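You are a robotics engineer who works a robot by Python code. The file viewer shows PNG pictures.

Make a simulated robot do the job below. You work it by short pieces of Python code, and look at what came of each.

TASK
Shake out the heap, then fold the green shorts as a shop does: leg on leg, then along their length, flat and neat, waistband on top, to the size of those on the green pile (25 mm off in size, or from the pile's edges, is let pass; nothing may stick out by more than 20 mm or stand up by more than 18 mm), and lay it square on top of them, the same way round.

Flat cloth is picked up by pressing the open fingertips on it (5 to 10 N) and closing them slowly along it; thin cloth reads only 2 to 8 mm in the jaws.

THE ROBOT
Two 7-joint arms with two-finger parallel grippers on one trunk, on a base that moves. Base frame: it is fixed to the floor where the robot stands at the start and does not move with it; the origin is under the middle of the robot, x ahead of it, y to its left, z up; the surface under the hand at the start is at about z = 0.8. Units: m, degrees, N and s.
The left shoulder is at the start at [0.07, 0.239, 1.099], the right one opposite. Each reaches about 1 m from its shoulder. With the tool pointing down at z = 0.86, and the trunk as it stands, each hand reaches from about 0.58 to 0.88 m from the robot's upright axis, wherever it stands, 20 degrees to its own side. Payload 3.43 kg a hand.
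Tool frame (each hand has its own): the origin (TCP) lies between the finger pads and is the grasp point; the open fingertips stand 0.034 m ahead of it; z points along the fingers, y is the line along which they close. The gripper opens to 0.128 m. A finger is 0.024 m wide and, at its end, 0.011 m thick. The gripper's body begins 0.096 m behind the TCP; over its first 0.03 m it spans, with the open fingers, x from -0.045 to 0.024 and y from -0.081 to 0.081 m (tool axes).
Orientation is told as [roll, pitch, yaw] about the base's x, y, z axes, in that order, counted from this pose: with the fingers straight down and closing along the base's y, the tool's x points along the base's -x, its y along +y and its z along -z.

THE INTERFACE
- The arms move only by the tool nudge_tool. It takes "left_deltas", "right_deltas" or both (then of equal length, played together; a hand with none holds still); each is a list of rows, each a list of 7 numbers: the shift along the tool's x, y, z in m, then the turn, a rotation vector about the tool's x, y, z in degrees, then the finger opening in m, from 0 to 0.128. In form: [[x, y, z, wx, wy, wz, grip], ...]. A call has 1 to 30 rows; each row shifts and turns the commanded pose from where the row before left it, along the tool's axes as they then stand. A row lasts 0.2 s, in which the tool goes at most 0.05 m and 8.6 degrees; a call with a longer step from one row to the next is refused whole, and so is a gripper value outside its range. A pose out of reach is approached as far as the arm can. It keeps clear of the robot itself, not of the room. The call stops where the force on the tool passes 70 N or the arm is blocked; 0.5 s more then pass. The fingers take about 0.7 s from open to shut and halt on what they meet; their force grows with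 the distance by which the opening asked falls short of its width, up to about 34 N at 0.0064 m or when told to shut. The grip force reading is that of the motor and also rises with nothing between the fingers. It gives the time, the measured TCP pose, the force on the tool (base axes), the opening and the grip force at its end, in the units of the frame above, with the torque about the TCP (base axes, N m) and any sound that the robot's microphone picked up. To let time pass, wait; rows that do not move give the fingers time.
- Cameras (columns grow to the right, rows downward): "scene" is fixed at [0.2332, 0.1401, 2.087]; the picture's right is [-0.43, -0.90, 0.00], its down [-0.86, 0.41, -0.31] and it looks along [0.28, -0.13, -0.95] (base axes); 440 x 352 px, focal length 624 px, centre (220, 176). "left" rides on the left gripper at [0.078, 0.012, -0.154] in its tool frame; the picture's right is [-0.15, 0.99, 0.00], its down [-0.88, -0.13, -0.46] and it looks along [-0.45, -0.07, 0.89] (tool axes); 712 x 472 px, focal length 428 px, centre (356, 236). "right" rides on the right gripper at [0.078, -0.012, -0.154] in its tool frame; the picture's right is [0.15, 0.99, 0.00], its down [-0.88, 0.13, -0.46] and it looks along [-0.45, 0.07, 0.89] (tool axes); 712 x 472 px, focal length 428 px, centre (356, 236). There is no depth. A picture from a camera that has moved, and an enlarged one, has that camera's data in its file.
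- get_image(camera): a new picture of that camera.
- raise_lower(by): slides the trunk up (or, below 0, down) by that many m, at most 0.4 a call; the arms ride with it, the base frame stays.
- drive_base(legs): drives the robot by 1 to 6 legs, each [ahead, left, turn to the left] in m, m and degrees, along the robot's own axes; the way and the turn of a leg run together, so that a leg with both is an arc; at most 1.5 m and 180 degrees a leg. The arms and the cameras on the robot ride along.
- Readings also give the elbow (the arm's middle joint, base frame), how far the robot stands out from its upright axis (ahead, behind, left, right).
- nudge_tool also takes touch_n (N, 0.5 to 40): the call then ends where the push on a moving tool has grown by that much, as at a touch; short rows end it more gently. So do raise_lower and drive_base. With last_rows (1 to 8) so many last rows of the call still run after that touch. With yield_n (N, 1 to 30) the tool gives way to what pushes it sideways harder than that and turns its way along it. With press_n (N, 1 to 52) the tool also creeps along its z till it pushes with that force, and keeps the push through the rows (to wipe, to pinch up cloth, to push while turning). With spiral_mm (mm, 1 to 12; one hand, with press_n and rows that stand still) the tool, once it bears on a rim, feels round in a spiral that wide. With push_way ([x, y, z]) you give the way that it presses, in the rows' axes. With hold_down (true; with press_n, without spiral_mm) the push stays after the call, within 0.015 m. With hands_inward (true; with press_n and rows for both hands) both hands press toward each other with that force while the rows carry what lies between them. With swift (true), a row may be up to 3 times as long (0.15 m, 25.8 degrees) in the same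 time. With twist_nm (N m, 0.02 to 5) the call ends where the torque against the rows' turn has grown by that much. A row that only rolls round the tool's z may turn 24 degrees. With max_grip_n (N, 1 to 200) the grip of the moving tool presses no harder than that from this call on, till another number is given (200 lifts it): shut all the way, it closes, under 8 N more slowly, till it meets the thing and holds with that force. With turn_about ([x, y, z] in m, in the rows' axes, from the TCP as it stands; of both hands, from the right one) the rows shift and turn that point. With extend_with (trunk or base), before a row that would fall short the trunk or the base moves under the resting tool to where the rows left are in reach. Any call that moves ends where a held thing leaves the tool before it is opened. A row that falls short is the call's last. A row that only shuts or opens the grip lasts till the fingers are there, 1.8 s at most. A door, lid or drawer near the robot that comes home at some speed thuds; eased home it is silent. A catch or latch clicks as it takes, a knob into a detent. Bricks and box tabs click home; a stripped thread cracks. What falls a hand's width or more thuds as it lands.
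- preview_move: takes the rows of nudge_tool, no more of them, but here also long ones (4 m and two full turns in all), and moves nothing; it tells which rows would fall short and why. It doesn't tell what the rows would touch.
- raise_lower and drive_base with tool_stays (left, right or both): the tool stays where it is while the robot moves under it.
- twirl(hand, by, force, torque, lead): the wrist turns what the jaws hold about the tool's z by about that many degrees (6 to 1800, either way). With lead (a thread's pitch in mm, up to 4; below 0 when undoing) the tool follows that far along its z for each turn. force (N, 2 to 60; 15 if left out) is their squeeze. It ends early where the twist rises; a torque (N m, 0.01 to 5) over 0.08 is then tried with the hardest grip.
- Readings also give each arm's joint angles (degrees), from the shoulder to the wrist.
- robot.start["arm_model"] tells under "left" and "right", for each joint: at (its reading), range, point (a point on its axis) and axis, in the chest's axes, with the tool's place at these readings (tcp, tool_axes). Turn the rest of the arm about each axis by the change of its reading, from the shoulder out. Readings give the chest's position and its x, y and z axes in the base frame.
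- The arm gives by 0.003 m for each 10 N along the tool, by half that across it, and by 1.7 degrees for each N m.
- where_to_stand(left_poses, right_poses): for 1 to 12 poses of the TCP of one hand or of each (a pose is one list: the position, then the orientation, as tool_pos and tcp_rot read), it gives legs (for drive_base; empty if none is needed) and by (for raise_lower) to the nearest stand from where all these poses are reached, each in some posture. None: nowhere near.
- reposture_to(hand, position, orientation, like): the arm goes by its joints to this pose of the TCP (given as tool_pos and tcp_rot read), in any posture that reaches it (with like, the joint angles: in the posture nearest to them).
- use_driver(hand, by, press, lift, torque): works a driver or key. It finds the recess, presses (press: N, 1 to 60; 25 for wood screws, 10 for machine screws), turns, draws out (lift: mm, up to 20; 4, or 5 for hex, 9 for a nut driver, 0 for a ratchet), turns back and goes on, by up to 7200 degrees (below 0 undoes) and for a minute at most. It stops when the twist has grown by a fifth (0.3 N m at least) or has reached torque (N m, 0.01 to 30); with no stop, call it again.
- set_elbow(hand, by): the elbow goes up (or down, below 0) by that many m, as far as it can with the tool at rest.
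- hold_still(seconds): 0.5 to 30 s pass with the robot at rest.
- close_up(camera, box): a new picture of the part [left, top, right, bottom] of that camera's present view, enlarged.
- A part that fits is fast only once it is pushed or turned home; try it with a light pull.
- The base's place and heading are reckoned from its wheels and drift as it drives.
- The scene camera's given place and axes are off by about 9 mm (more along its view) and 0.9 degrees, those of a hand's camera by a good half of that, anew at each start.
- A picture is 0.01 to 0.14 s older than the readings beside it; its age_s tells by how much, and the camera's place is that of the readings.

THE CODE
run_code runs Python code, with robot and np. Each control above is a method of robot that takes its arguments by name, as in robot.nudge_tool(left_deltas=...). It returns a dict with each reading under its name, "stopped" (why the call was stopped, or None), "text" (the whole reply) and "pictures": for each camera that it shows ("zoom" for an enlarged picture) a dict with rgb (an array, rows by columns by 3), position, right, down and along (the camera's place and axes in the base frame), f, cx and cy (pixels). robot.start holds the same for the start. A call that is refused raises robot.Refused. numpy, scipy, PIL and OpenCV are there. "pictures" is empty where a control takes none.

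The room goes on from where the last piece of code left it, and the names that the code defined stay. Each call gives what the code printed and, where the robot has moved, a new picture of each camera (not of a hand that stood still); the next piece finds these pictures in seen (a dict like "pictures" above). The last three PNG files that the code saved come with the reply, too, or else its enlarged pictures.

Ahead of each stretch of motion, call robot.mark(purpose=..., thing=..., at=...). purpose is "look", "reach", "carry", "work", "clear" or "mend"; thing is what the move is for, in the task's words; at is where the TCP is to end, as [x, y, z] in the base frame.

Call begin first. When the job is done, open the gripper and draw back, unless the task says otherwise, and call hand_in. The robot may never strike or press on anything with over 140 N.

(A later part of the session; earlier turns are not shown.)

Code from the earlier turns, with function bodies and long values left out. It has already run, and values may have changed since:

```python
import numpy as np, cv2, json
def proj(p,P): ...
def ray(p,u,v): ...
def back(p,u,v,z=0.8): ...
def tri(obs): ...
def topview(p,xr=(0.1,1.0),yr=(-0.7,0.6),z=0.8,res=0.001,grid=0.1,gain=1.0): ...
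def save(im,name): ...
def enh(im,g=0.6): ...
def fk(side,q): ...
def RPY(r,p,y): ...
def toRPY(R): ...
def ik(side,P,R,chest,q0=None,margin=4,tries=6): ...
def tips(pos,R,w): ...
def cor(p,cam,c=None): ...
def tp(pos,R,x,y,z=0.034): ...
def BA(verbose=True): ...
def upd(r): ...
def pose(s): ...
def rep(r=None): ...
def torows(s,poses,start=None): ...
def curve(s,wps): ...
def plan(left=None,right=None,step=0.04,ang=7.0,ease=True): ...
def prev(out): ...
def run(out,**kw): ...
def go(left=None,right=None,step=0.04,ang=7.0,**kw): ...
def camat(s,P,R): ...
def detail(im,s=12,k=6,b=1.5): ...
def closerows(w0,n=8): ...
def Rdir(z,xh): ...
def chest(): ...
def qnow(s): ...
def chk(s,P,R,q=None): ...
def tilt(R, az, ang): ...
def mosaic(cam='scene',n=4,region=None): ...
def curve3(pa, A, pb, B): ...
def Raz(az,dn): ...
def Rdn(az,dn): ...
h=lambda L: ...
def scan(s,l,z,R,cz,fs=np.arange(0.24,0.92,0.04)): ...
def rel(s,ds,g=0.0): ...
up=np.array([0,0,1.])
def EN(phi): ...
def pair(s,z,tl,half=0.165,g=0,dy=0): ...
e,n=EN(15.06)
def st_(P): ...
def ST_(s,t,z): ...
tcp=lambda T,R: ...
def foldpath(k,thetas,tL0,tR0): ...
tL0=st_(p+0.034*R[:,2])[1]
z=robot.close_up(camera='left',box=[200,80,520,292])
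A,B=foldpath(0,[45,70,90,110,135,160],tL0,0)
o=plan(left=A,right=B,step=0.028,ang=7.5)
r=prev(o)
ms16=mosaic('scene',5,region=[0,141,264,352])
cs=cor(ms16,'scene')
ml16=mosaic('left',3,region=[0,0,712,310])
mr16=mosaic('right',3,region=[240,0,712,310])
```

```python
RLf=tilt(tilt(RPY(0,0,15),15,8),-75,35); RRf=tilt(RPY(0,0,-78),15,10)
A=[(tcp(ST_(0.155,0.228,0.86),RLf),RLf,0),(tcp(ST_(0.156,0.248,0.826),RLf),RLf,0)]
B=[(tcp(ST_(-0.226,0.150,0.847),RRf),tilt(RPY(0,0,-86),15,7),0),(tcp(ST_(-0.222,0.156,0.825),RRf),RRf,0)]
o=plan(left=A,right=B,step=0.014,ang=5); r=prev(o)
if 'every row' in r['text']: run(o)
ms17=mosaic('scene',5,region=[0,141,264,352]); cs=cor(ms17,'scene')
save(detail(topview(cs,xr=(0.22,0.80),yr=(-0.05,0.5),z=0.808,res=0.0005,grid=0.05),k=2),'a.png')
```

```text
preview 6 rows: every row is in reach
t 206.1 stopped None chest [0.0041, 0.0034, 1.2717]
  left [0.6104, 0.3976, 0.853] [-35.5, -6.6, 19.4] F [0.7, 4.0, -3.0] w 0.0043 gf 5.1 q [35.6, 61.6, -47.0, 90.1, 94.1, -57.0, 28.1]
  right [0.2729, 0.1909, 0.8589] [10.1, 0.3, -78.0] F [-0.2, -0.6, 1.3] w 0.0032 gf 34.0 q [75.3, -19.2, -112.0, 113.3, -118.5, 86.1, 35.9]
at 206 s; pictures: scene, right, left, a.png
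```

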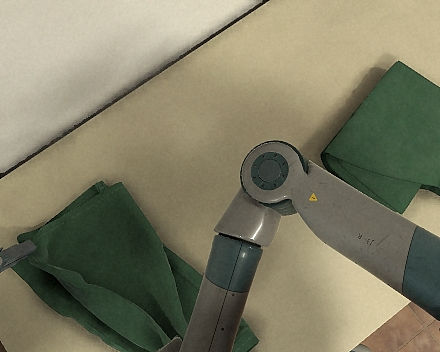

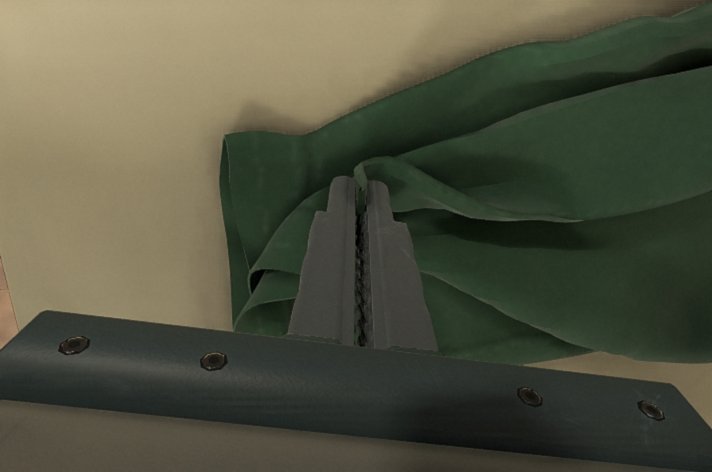

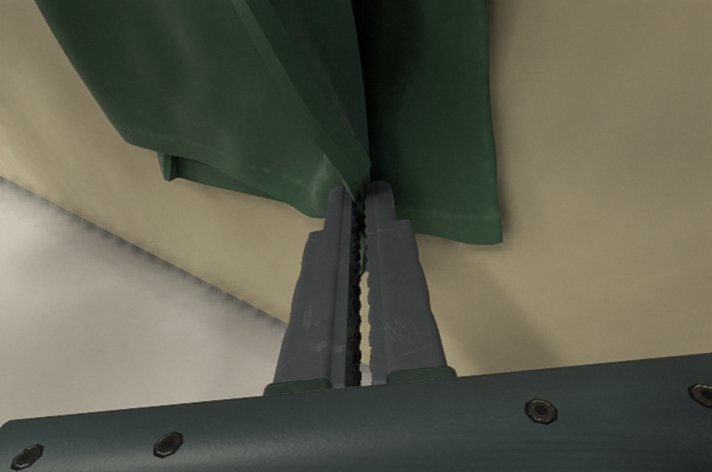

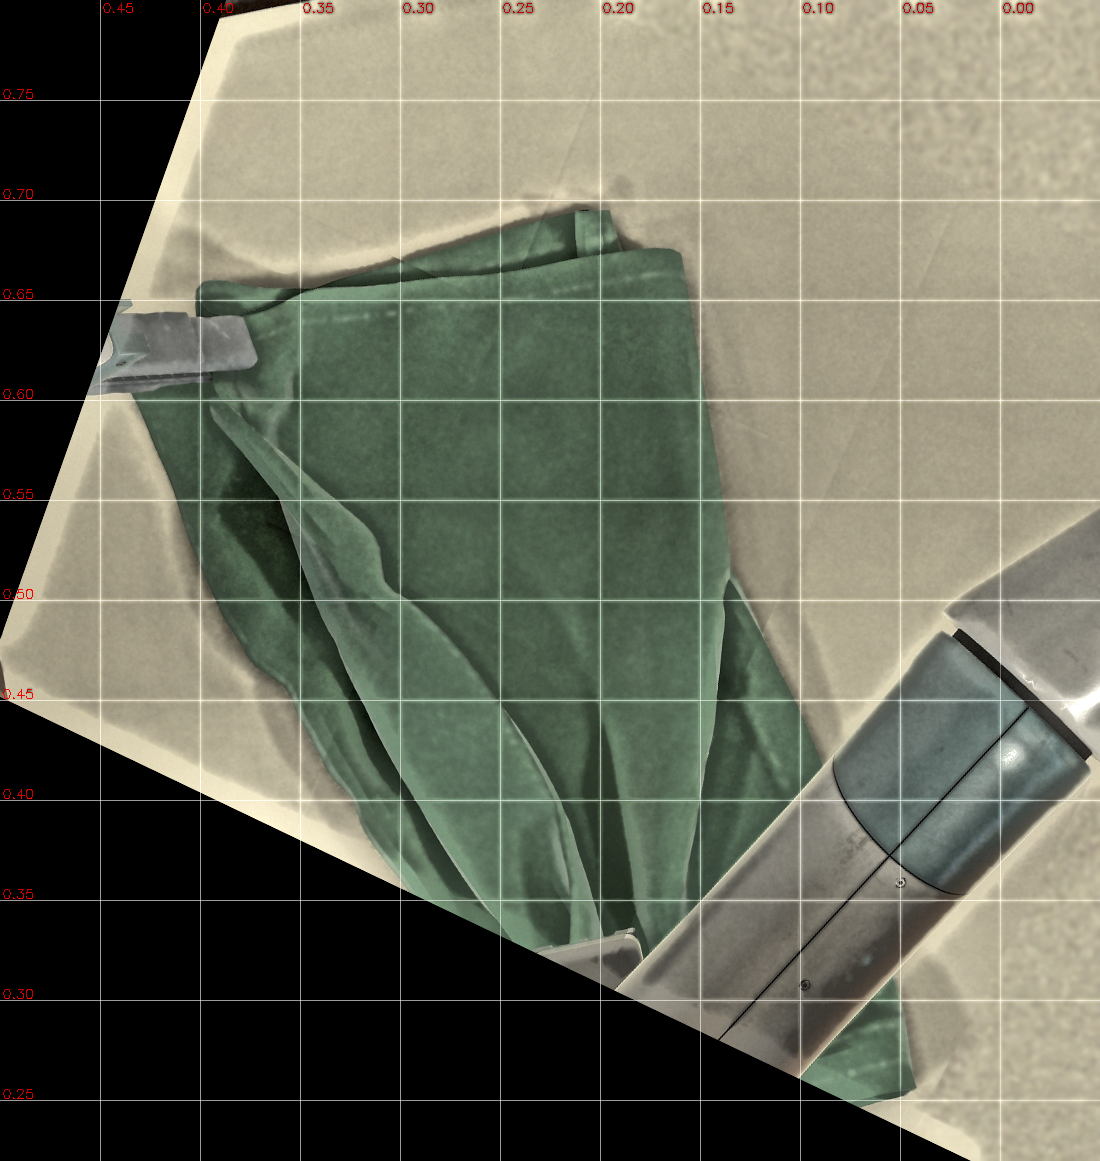

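```python
mr17=mosaic('right',3,region=[0,0,712,470]); save(detail(mr17['rgb'][:1150,600:],k=2),'c.png')
save(detail(ms17['rgb'][1200:1760,500:1400],k=2),'b.png')
ml17=mosaic('left',3,region=[0,0,712,310]); save(detail(ml17['rgb'][:900,250:1800],k=2),'a.png')
```

```text
at 206 s; pictures: c.png, b.png, a.png
```

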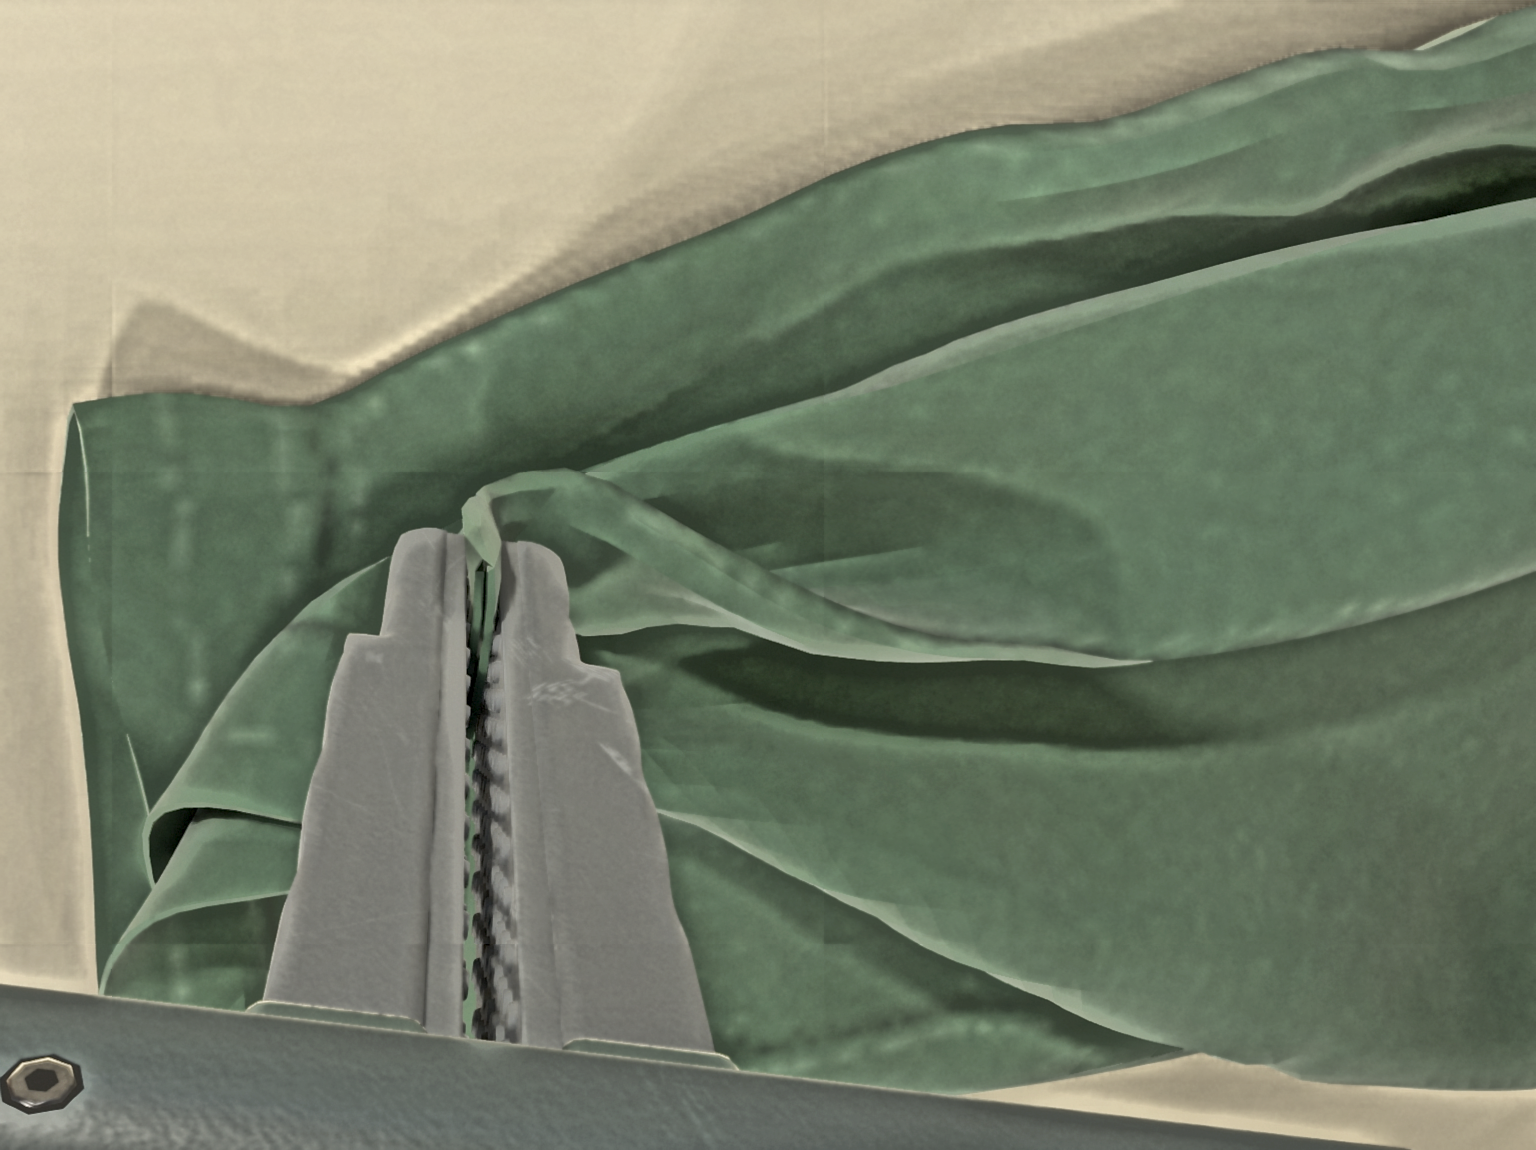

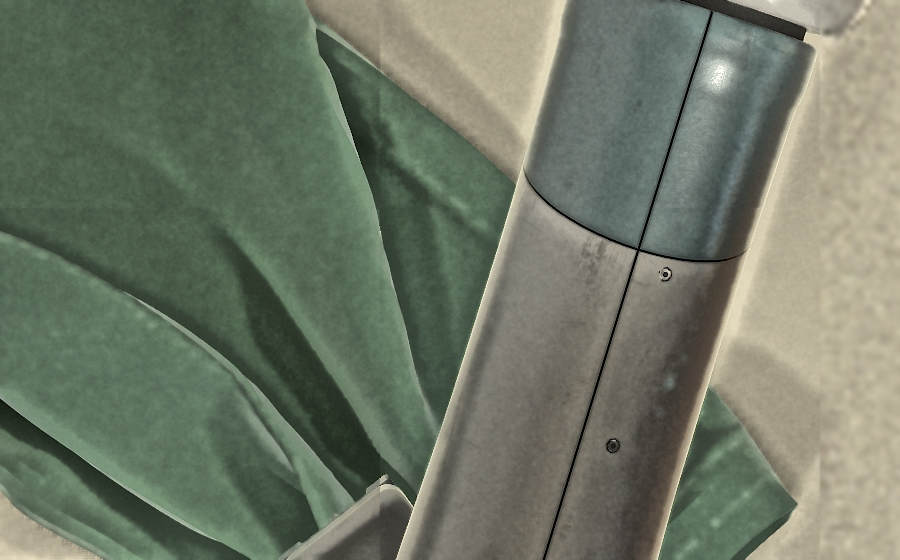

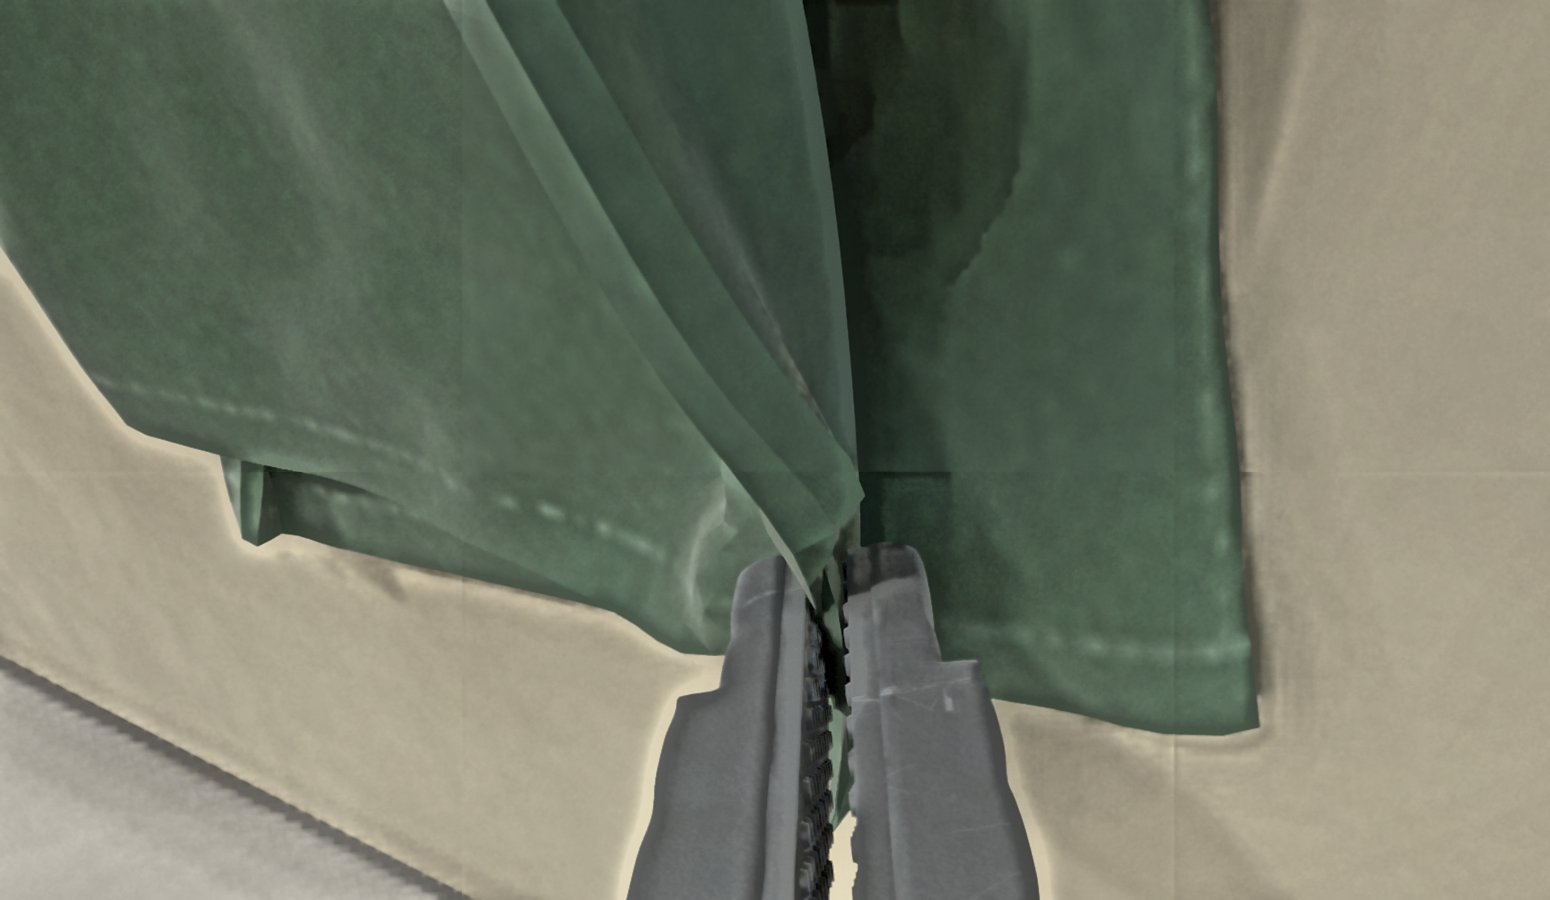

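```python
def foldpt(th,sL,sR,hL=0.185,hR=0.115,rL=0.245,rR=0.15):
    a=np.radians(th); f=th/180; sn=max(np.sin(a),0)**0.9
    R=tilt(RPY(0,0,20-5*f),20-5*f,14+6*sn-6*f); R=tilt(R,-75,35*max(0,(f-0.35)/0.65))
    Lw=(tcp(ST_(sL,-rL*np.cos(a),0.806+0.02*f+hL*sn),R),R,0)
    R=tilt(RPY(0,0,99+183*f),15,4+6*f)
    Rw=(tcp(ST_(sR,-0.008*(1-f)-rR*np.cos(a),0.823+0.002*f+hR*sn),R),R,0)
    return Lw,Rw
robot.mark(purpose='mend',thing='green shorts, undo the pleat in the leg-on-leg fold',at=list(np.round(foldpt(55,0.16,-0.218)[0][0],3)))
W=[foldpt(160,0.16,-0.215,rL=0.235,rR=0.14),foldpt(130,0.163,-0.213,rL=0.235,rR=0.14),foldpt(100,0.163,-0.213),foldpt(75,0.16,-0.215,hL=0.195,hR=0.12),foldpt(52,0.158,-0.22,hL=0.2,hR=0.12,rL=0.26,rR=0.165)]
o=plan(left=[w[0] for w in W],right=[w[1] for w in W],step=0.03,ang=7.5); r=prev(o)
if 'every row' in r['text']: run(o)
ms18=mosaic('scene',4,region=[0,88,330,352]); cs=cor(ms18,'scene')
save(detail(topview(cs,xr=(0.22,0.80),yr=(-0.2,0.5),z=0.805,res=0.0006,grid=0.05),k=2),'a.png')
```

```text
preview 18 rows: every row is in reach
t 211.0 stopped None chest [0.0057, -0.0005, 1.2712]
  left [0.7196, -0.0184, 1.0047] [0.1, -17.1, 18.4] F [-2.0, -0.5, -1.1] w 0.0043 gf 5.4 q [75.0, 5.6, -71.3, 76.6, 53.4, -100.5, 81.3]
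  right [0.3469, -0.0628, 0.9537] [-3.8, 4.1, 151.8] F [0.2, 0.5, -0.6] w 0.0032 gf 33.7 q [73.9, 22.4, -92.0, 143.7, -111.1, 98.7, 147.8]
at 211 s; pictures: scene, right, left, a.png
```

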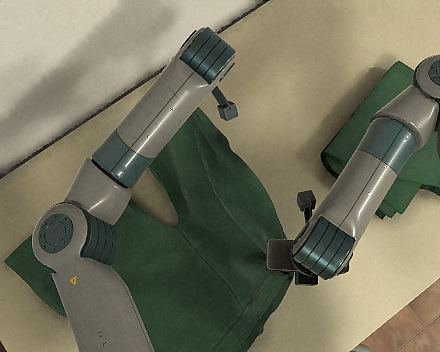

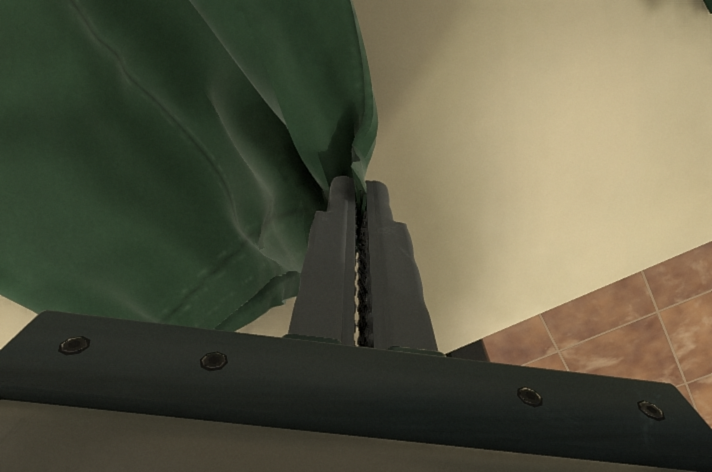

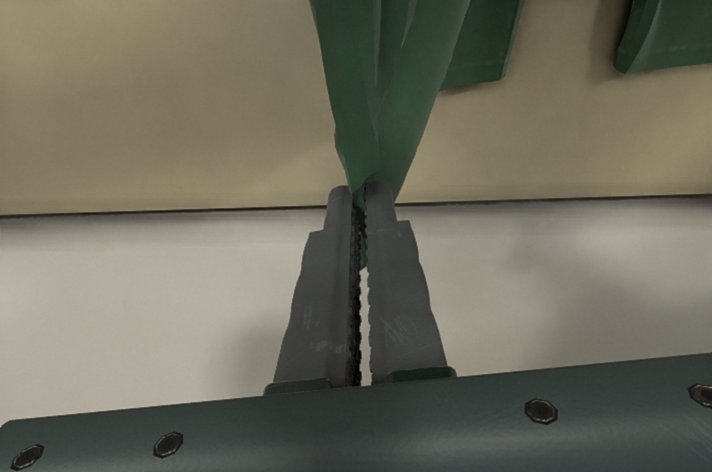

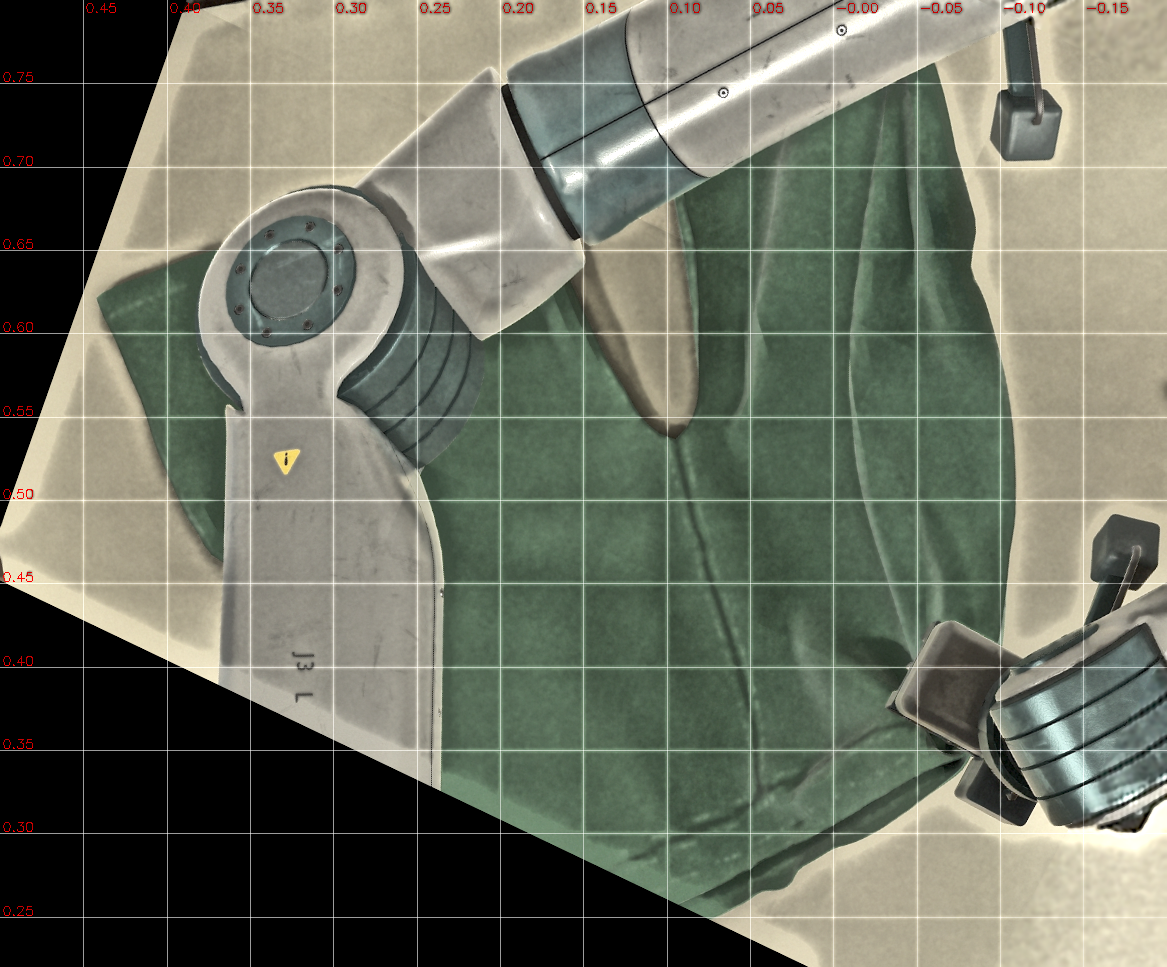

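```python
def fp(th,Lp,Rp_,tlR):
    f=th/180; sn=max(np.sin(np.radians(th)),0)
    R=tilt(RPY(0,0,20-5*f),20-5*f,14+6*sn-8*f); R=tilt(R,-75,45*max(0,(f-0.3)/0.7))
    Lw=(tcp(ST_(*Lp),R),R,0)
    R=tilt(RPY(0,0,99+183*f),15,tlR)
    return Lw,(tcp(ST_(*Rp_),R),R,0)
for k in(1,0.75,0.5):
    W=[fp(75,(0.158,-0.063,0.99),(-0.214,-0.045,0.93),8*k),fp(100,(0.158,0.04,0.985),(-0.213,0.02,0.925),20*k),fp(125,(0.156,0.125,0.955),(-0.213,0.078,0.903),30*k),
       fp(150,(0.154,0.186,0.90),(-0.214,0.12,0.868),32*k),fp(170,(0.153,0.214,0.853),(-0.217,0.14,0.842),32*k),fp(180,(0.153,0.224,0.826),(-0.222,0.147,0.826),32*k)]
    o=plan(left=[w[0] for w in W],right=[w[1] for w in W],step=0.026,ang=7); r=prev(o)
    if 'every row' in r['text']: break
print(k)
if 'every row' in r['text']:
    robot.mark(purpose='work',thing='green shorts, fold leg on leg',at=list(np.round(W[-1][0][0],3)))
    run(o)
    ms19=mosaic('scene',5,region=[0,141,264,352]); cs=cor(ms19,'scene')
    save(detail(topview(cs,xr=(0.22,0.80),yr=(-0.05,0.5),z=0.808,res=0.0005,grid=0.05),k=2),'a.png')
```

```text
preview 21 rows: right hand would fall short: row 13, 14, 15, 16, 17, 19, 20, 21 (row 13: the arm would meet the robot's body; short by 0.015 m and 7.0 degrees; the last pose is in reach with the trunk moved by 0.1 m; with extend_with the robot looks for a place from which the rows are in reach)
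preview 20 rows: right hand would fall short: row 18, 19, 20 (row 18: the arm would meet the robot's body; short by 0.011 m and 7.0 degrees; the last pose is in reach with the trunk moved by 0.1 m; with extend_with the robot looks for a place from which the rows are in reach)
preview 20 rows: every row is in reach
0.5
t 216.4 stopped None chest [0.0041, 0.0034, 1.2711]
  left [0.6124, 0.3783, 0.8505] [-44.9, -4.0, 19.6] F [1.5, 4.9, -3.7] w 0.0043 gf 4.8 q [31.5, 59.0, -42.2, 85.9, 104.2, -56.6, 19.6]
  right [0.2728, 0.1823, 0.859] [16.0, 1.1, -78.1] F [0.2, -0.2, 0.2] w 0.0032 gf 34.0 q [73.2, -19.0, -113.2, 117.0, -125.6, 91.6, 39.9]
at 216 s; pictures: scene, right, left, a.png
```

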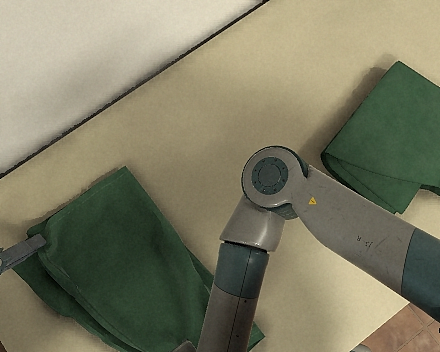

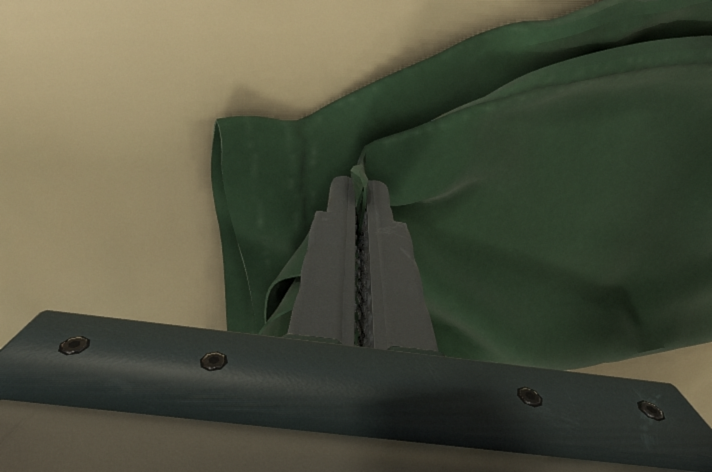

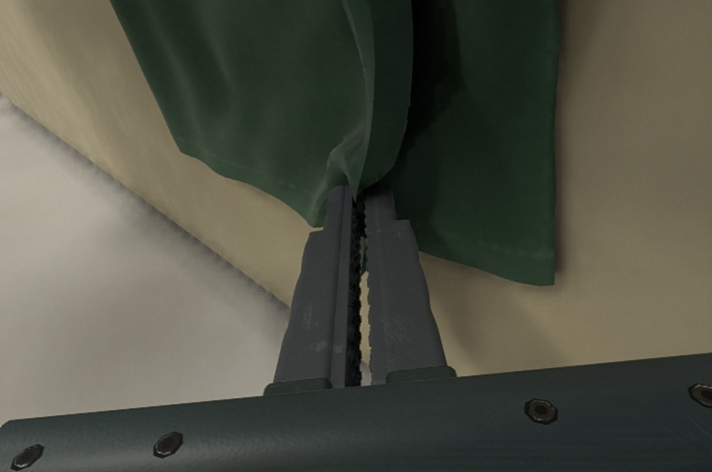

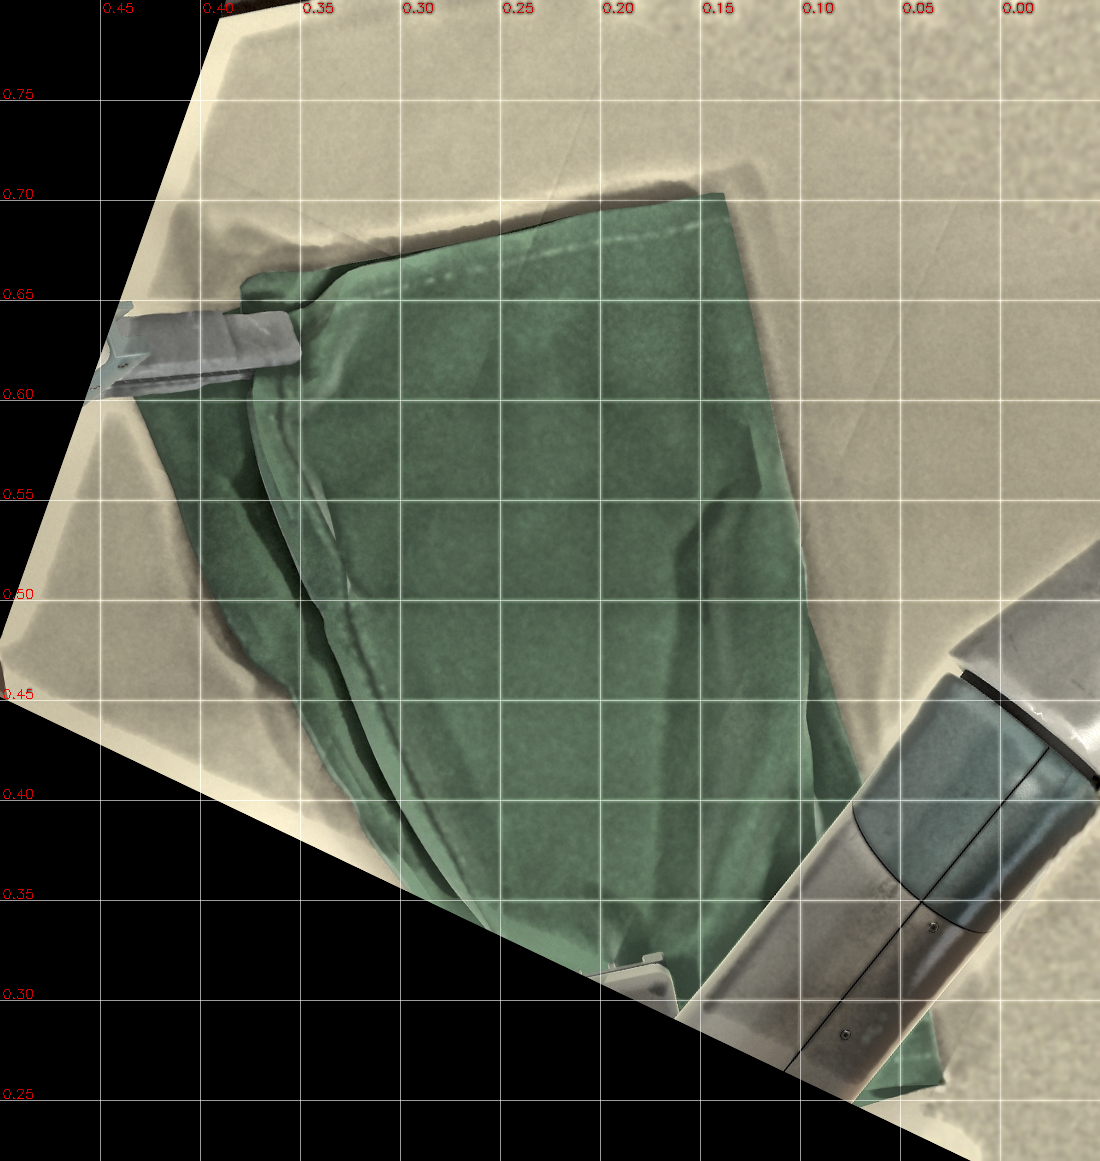

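```python
W=[fp(180,(0.150,0.248,0.826),(-0.226,0.163,0.826),16)]
o=plan(left=[w[0] for w in W],right=[w[1] for w in W],step=0.007); r=prev(o)
if 'every row' in r['text']:
    run(o)
    ms19=mosaic('scene',5,region=[0,141,264,352]); cs=cor(ms19,'scene')
    save(detail(topview(cs,xr=(0.22,0.80),yr=(-0.05,0.5),z=0.808,res=0.0005,grid=0.05),k=2),'a.png')
    mr19=mosaic('right',3,region=[0,0,712,470]); save(detail(mr19['rgb'][:1150,550:],k=2),'c.png')
```

```text
preview 4 rows: every row is in reach
t 217.7 stopped None chest [0.004, 0.0035, 1.2711]
  left [0.6051, 0.3998, 0.8494] [-45.3, -4.3, 19.1] F [1.1, 4.2, -3.7] w 0.0043 gf 5.2 q [30.0, 60.2, -40.6, 84.2, 107.1, -57.8, 15.3]
  right [0.2643, 0.1954, 0.8585] [16.1, 0.4, -77.7] F [0.3, -0.9, 0.1] w 0.0032 gf 34.4 q [72.7, -21.4, -113.2, 114.9, -124.7, 92.2, 39.5]
at 218 s; pictures: scene, right, left, a.png, c.png
```

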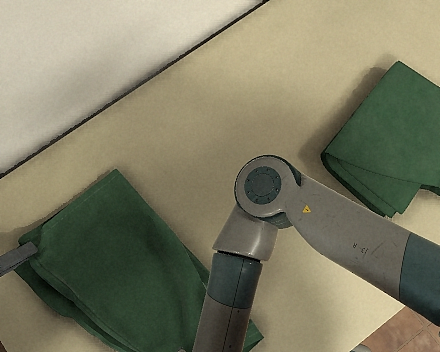

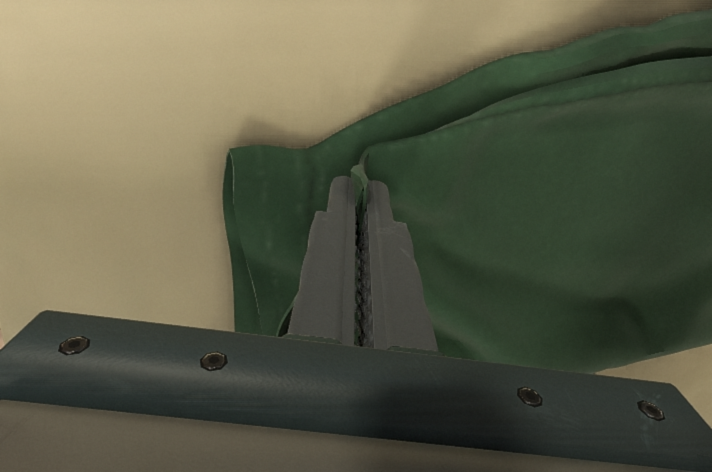

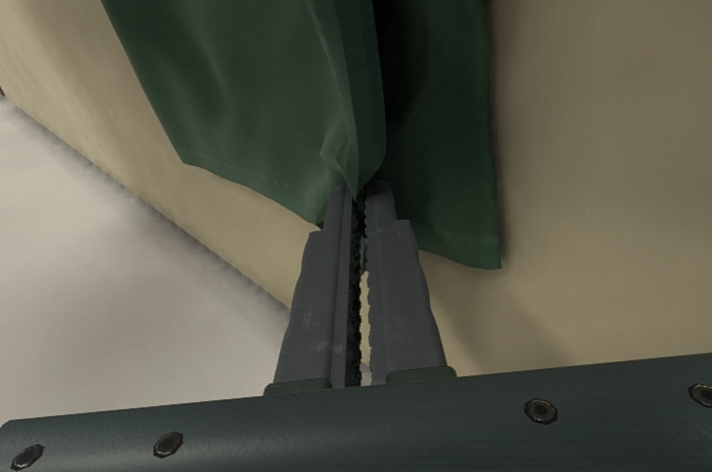

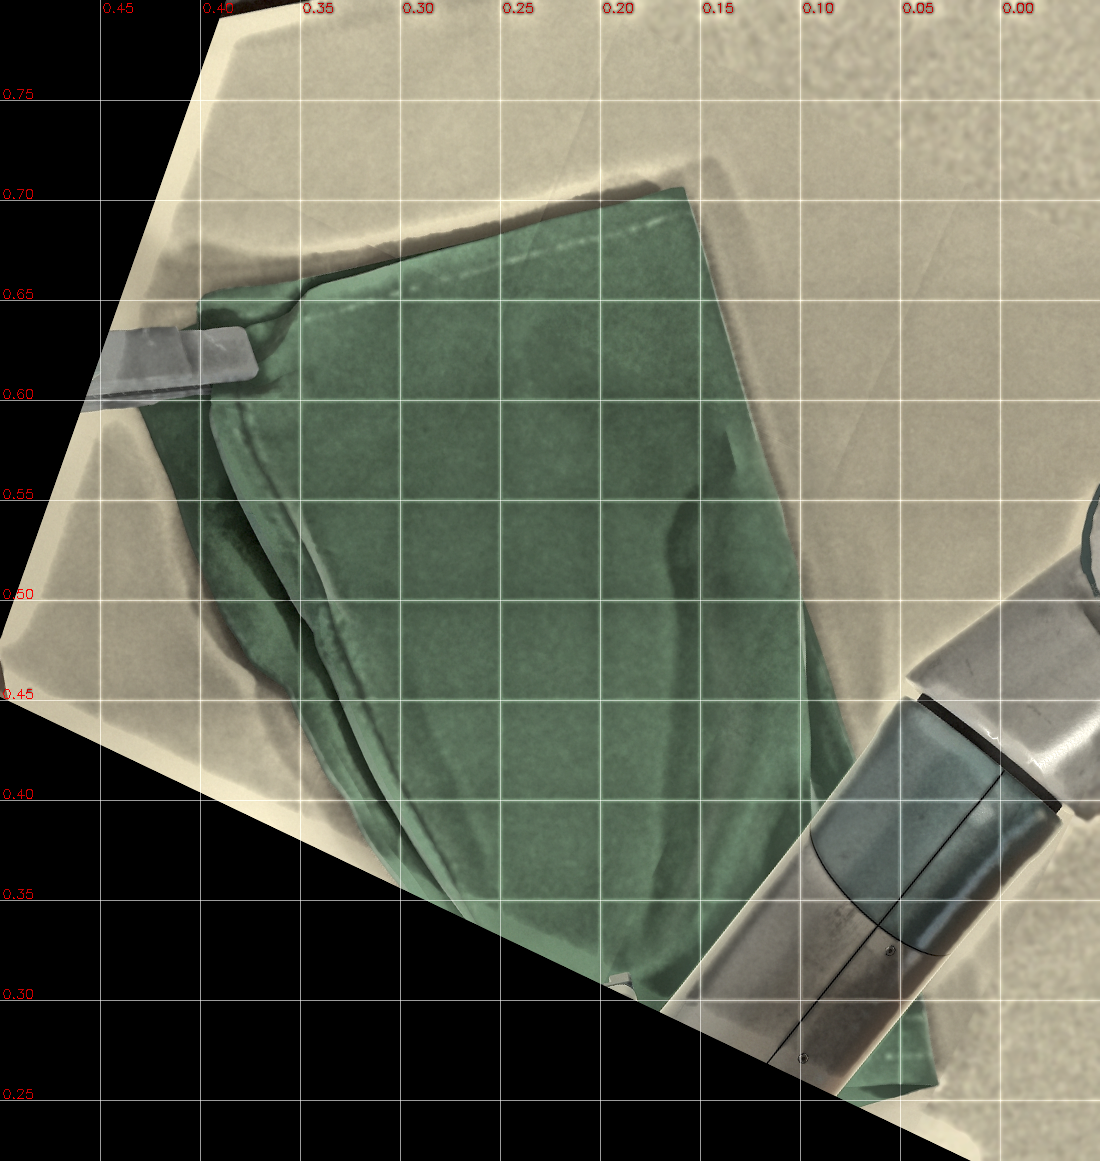

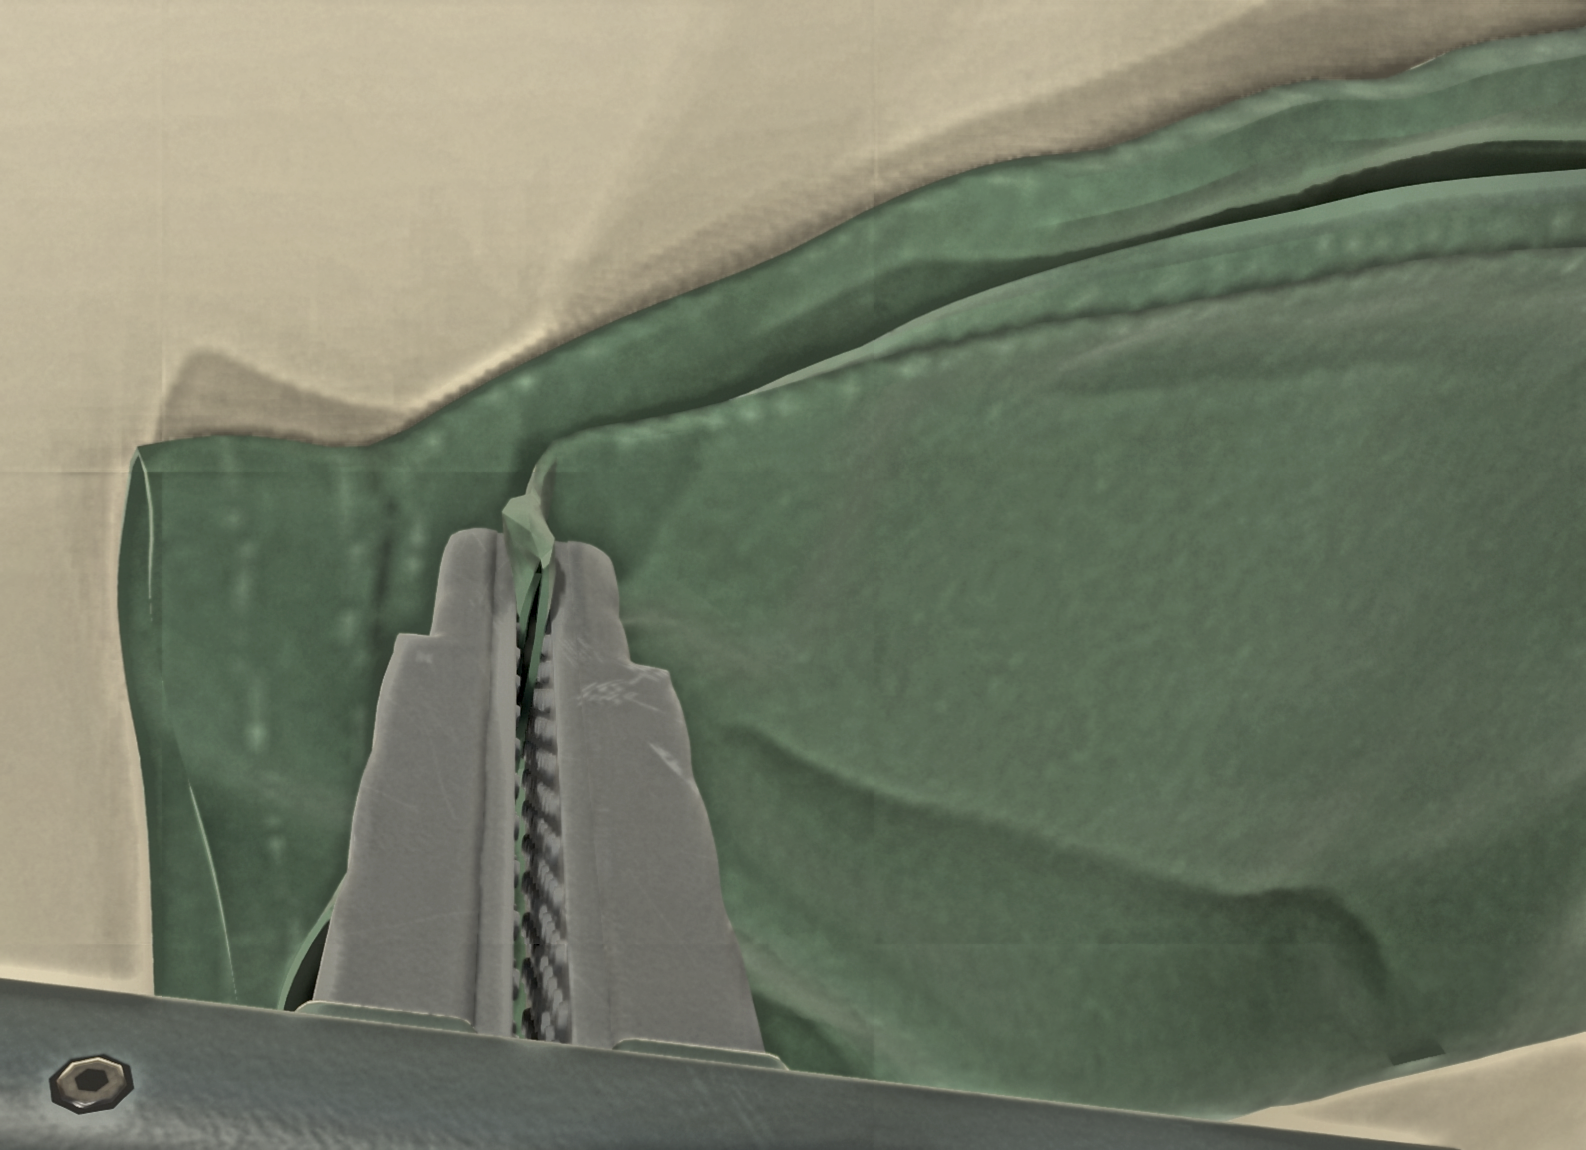

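```python
W=[fp(180,(0.146,0.264,0.824),(-0.236,0.167,0.824),16)]
o=plan(left=[w[0] for w in W],right=[w[1] for w in W],step=0.007); r=prev(o)
if 'every row' in r['text']:
    run(o)
    ms19=mosaic('scene',5,region=[0,141,264,352]); cs=cor(ms19,'scene')
    save(detail(topview(cs,xr=(0.22,0.80),yr=(-0.05,0.5),z=0.808,res=0.0005,grid=0.05),k=2),'a.png')
```

```text
preview 3 rows: every row is in reach
t 218.8 stopped None chest [0.0038, 0.0037, 1.2711]
  left [0.5967, 0.4156, 0.8479] [-45.3, -4.3, 19.2] F [1.1, 4.4, -3.7] w 0.0043 gf 4.7 q [28.4, 61.5, -39.5, 83.6, 108.8, -58.2, 13.0]
  right [0.2532, 0.1978, 0.8567] [15.9, 1.0, -77.8] F [0.6, -0.9, 0.0] w 0.0032 gf 33.9 q [71.9, -22.2, -113.6, 115.3, -125.4, 92.5, 40.8]
at 219 s; pictures: scene, right, left, a.png
```

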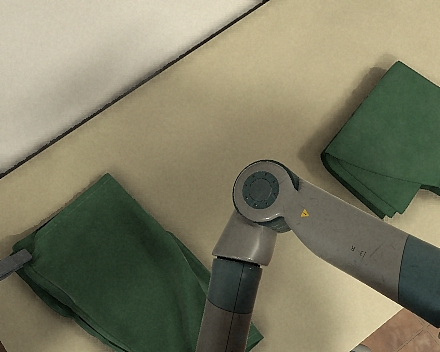

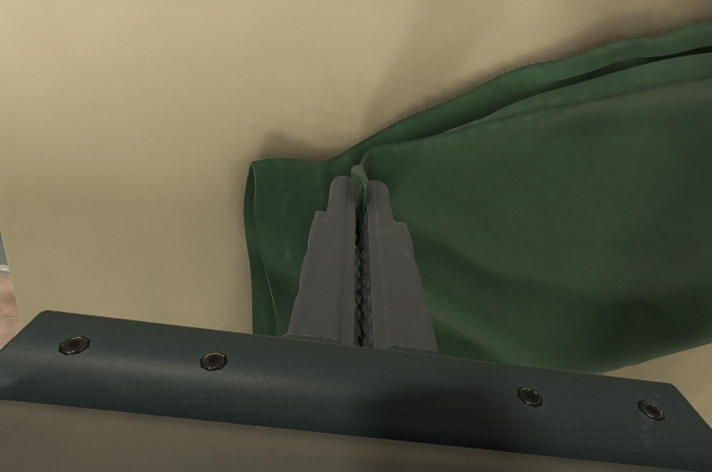

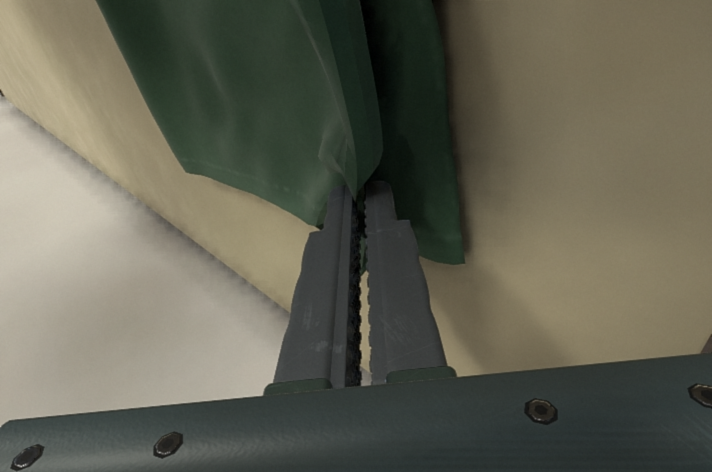

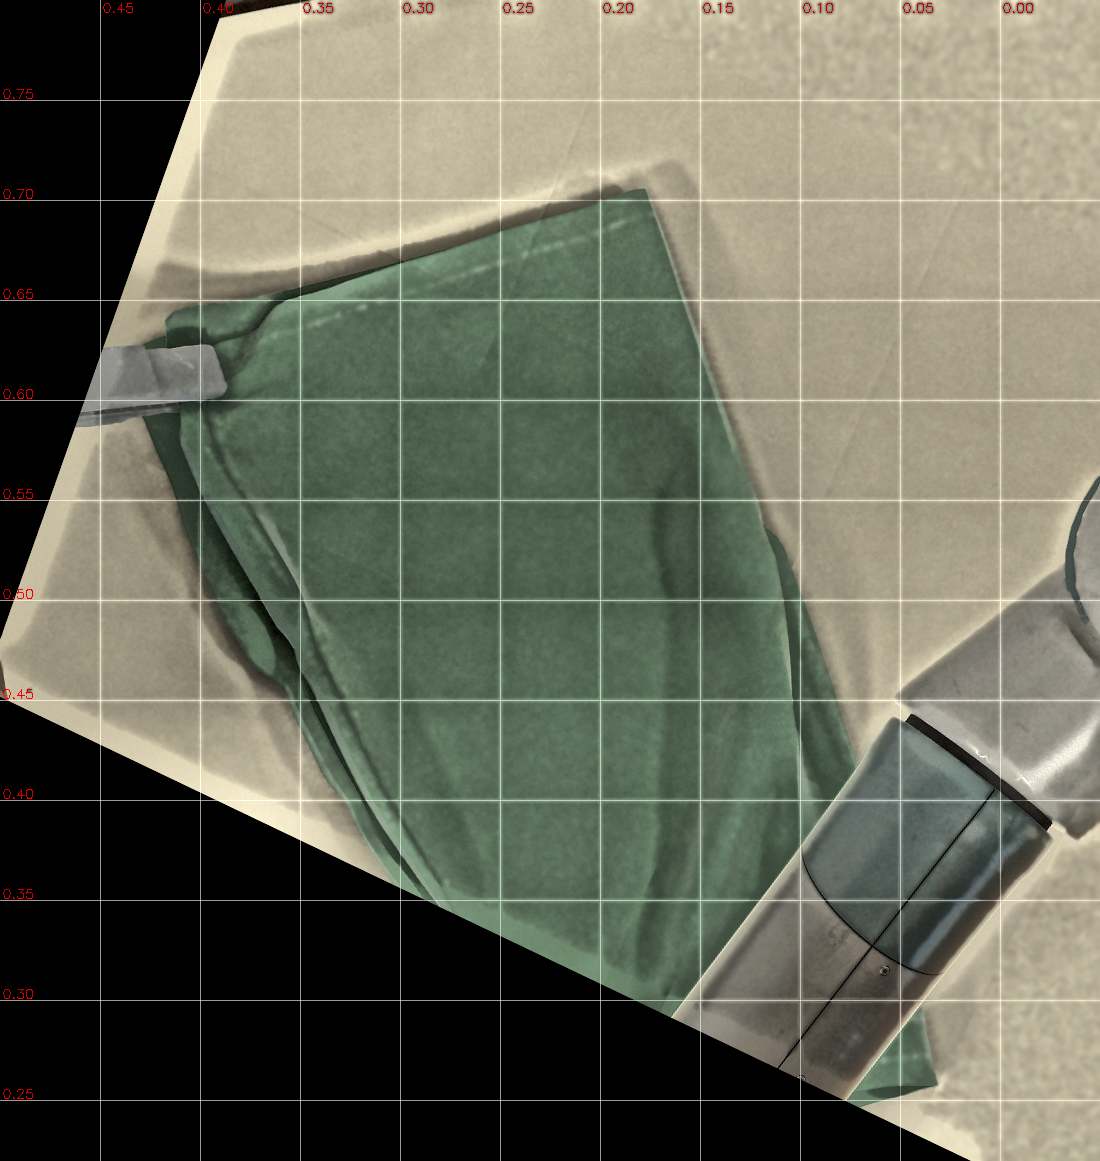

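```python
robot.mark(purpose='clear',thing='green shorts, folded leg on leg',at=[0.50,0.42,1.03])
pl,Rl=pose('left'); pr,Rr=pose('right')
run({'left':torows('left',[(pl+0.004*up,Rl,0.024),(pl+0.004*up,Rl,0.024)]),'right':torows('right',[(pr+0.004*up,Rr,0.06),(pr+0.006*up,Rr,0.10)])})
pl,Rl=pose('left'); pr,Rr=pose('right')
o=plan(left=[(pl-0.05*Rl[:,2]+0.01*up,Rl,0.03),([0.56,0.45,0.97],tilt(RPY(0,0,-30),-75,18),0.08),([0.46,0.40,1.05],RPY(0,0,-75),0.11)],
       right=[(pr+0.055*up+0.012*e-0.012*n,tilt(RPY(0,0,-80),15,8),0.10),([0.36,0.07,0.99],RPY(0,0,-150),0.10),([0.47,-0.07,1.05],RPY(0,0,135),0.11)],step=0.035,ang=8)
r=prev(o)
if 'every row' in r['text']:
    run(o)
    ms20=mosaic('scene',5,region=[0,141,264,352]); cs=cor(ms20,'scene')
    save(detail(topview(cs,xr=(0.18,0.76),yr=(-0.05,0.5),z=0.808,res=0.0005,grid=0.05),k=2),'a.png')
    ml20=mosaic('left',2); save(detail(ml20['rgb'][:750],k=2),'b.png')
    mr20=mosaic('right',2); save(detail(mr20['rgb'][:750],k=2),'c.png')
```

```text
t 220.0 stopped None chest [0.0039, 0.0037, 1.2711]
  left [0.5968, 0.4151, 0.8519] [-45.3, -4.2, 19.2] F [1.9, 4.8, -3.7] w 0.0243 gf 0.0 q [28.6, 61.7, -39.4, 84.0, 108.8, -58.3, 13.5]
  right [0.2537, 0.1972, 0.8629] [15.7, 1.0, -77.8] F [0.1, -0.5, 0.2] w 0.1 gf 0.0 q [72.4, -22.1, -112.8, 115.7, -124.6, 92.9, 40.7]
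preview 20 rows: every row is in reach
t 224.7 stopped None chest [0.0047, 0.0018, 1.2698]
  left [0.4598, 0.3999, 1.0496] [0.1, 0.3, -75.0] F [-0.1, -0.2, -0.1] w 0.1082 gf 0.1 q [57.0, 69.0, -46.3, 125.5, 87.4, -106.7, -23.2]
  right [0.4686, -0.0705, 1.0504] [-0.3, 0.1, 134.8] F [0.0, -0.1, 0.1] w 0.109 gf 0.0 q [84.1, 27.2, -79.8, 123.5, -90.8, 99.0, 141.0]
at 225 s; pictures: scene, right, left, a.png, b.png, c.png
```

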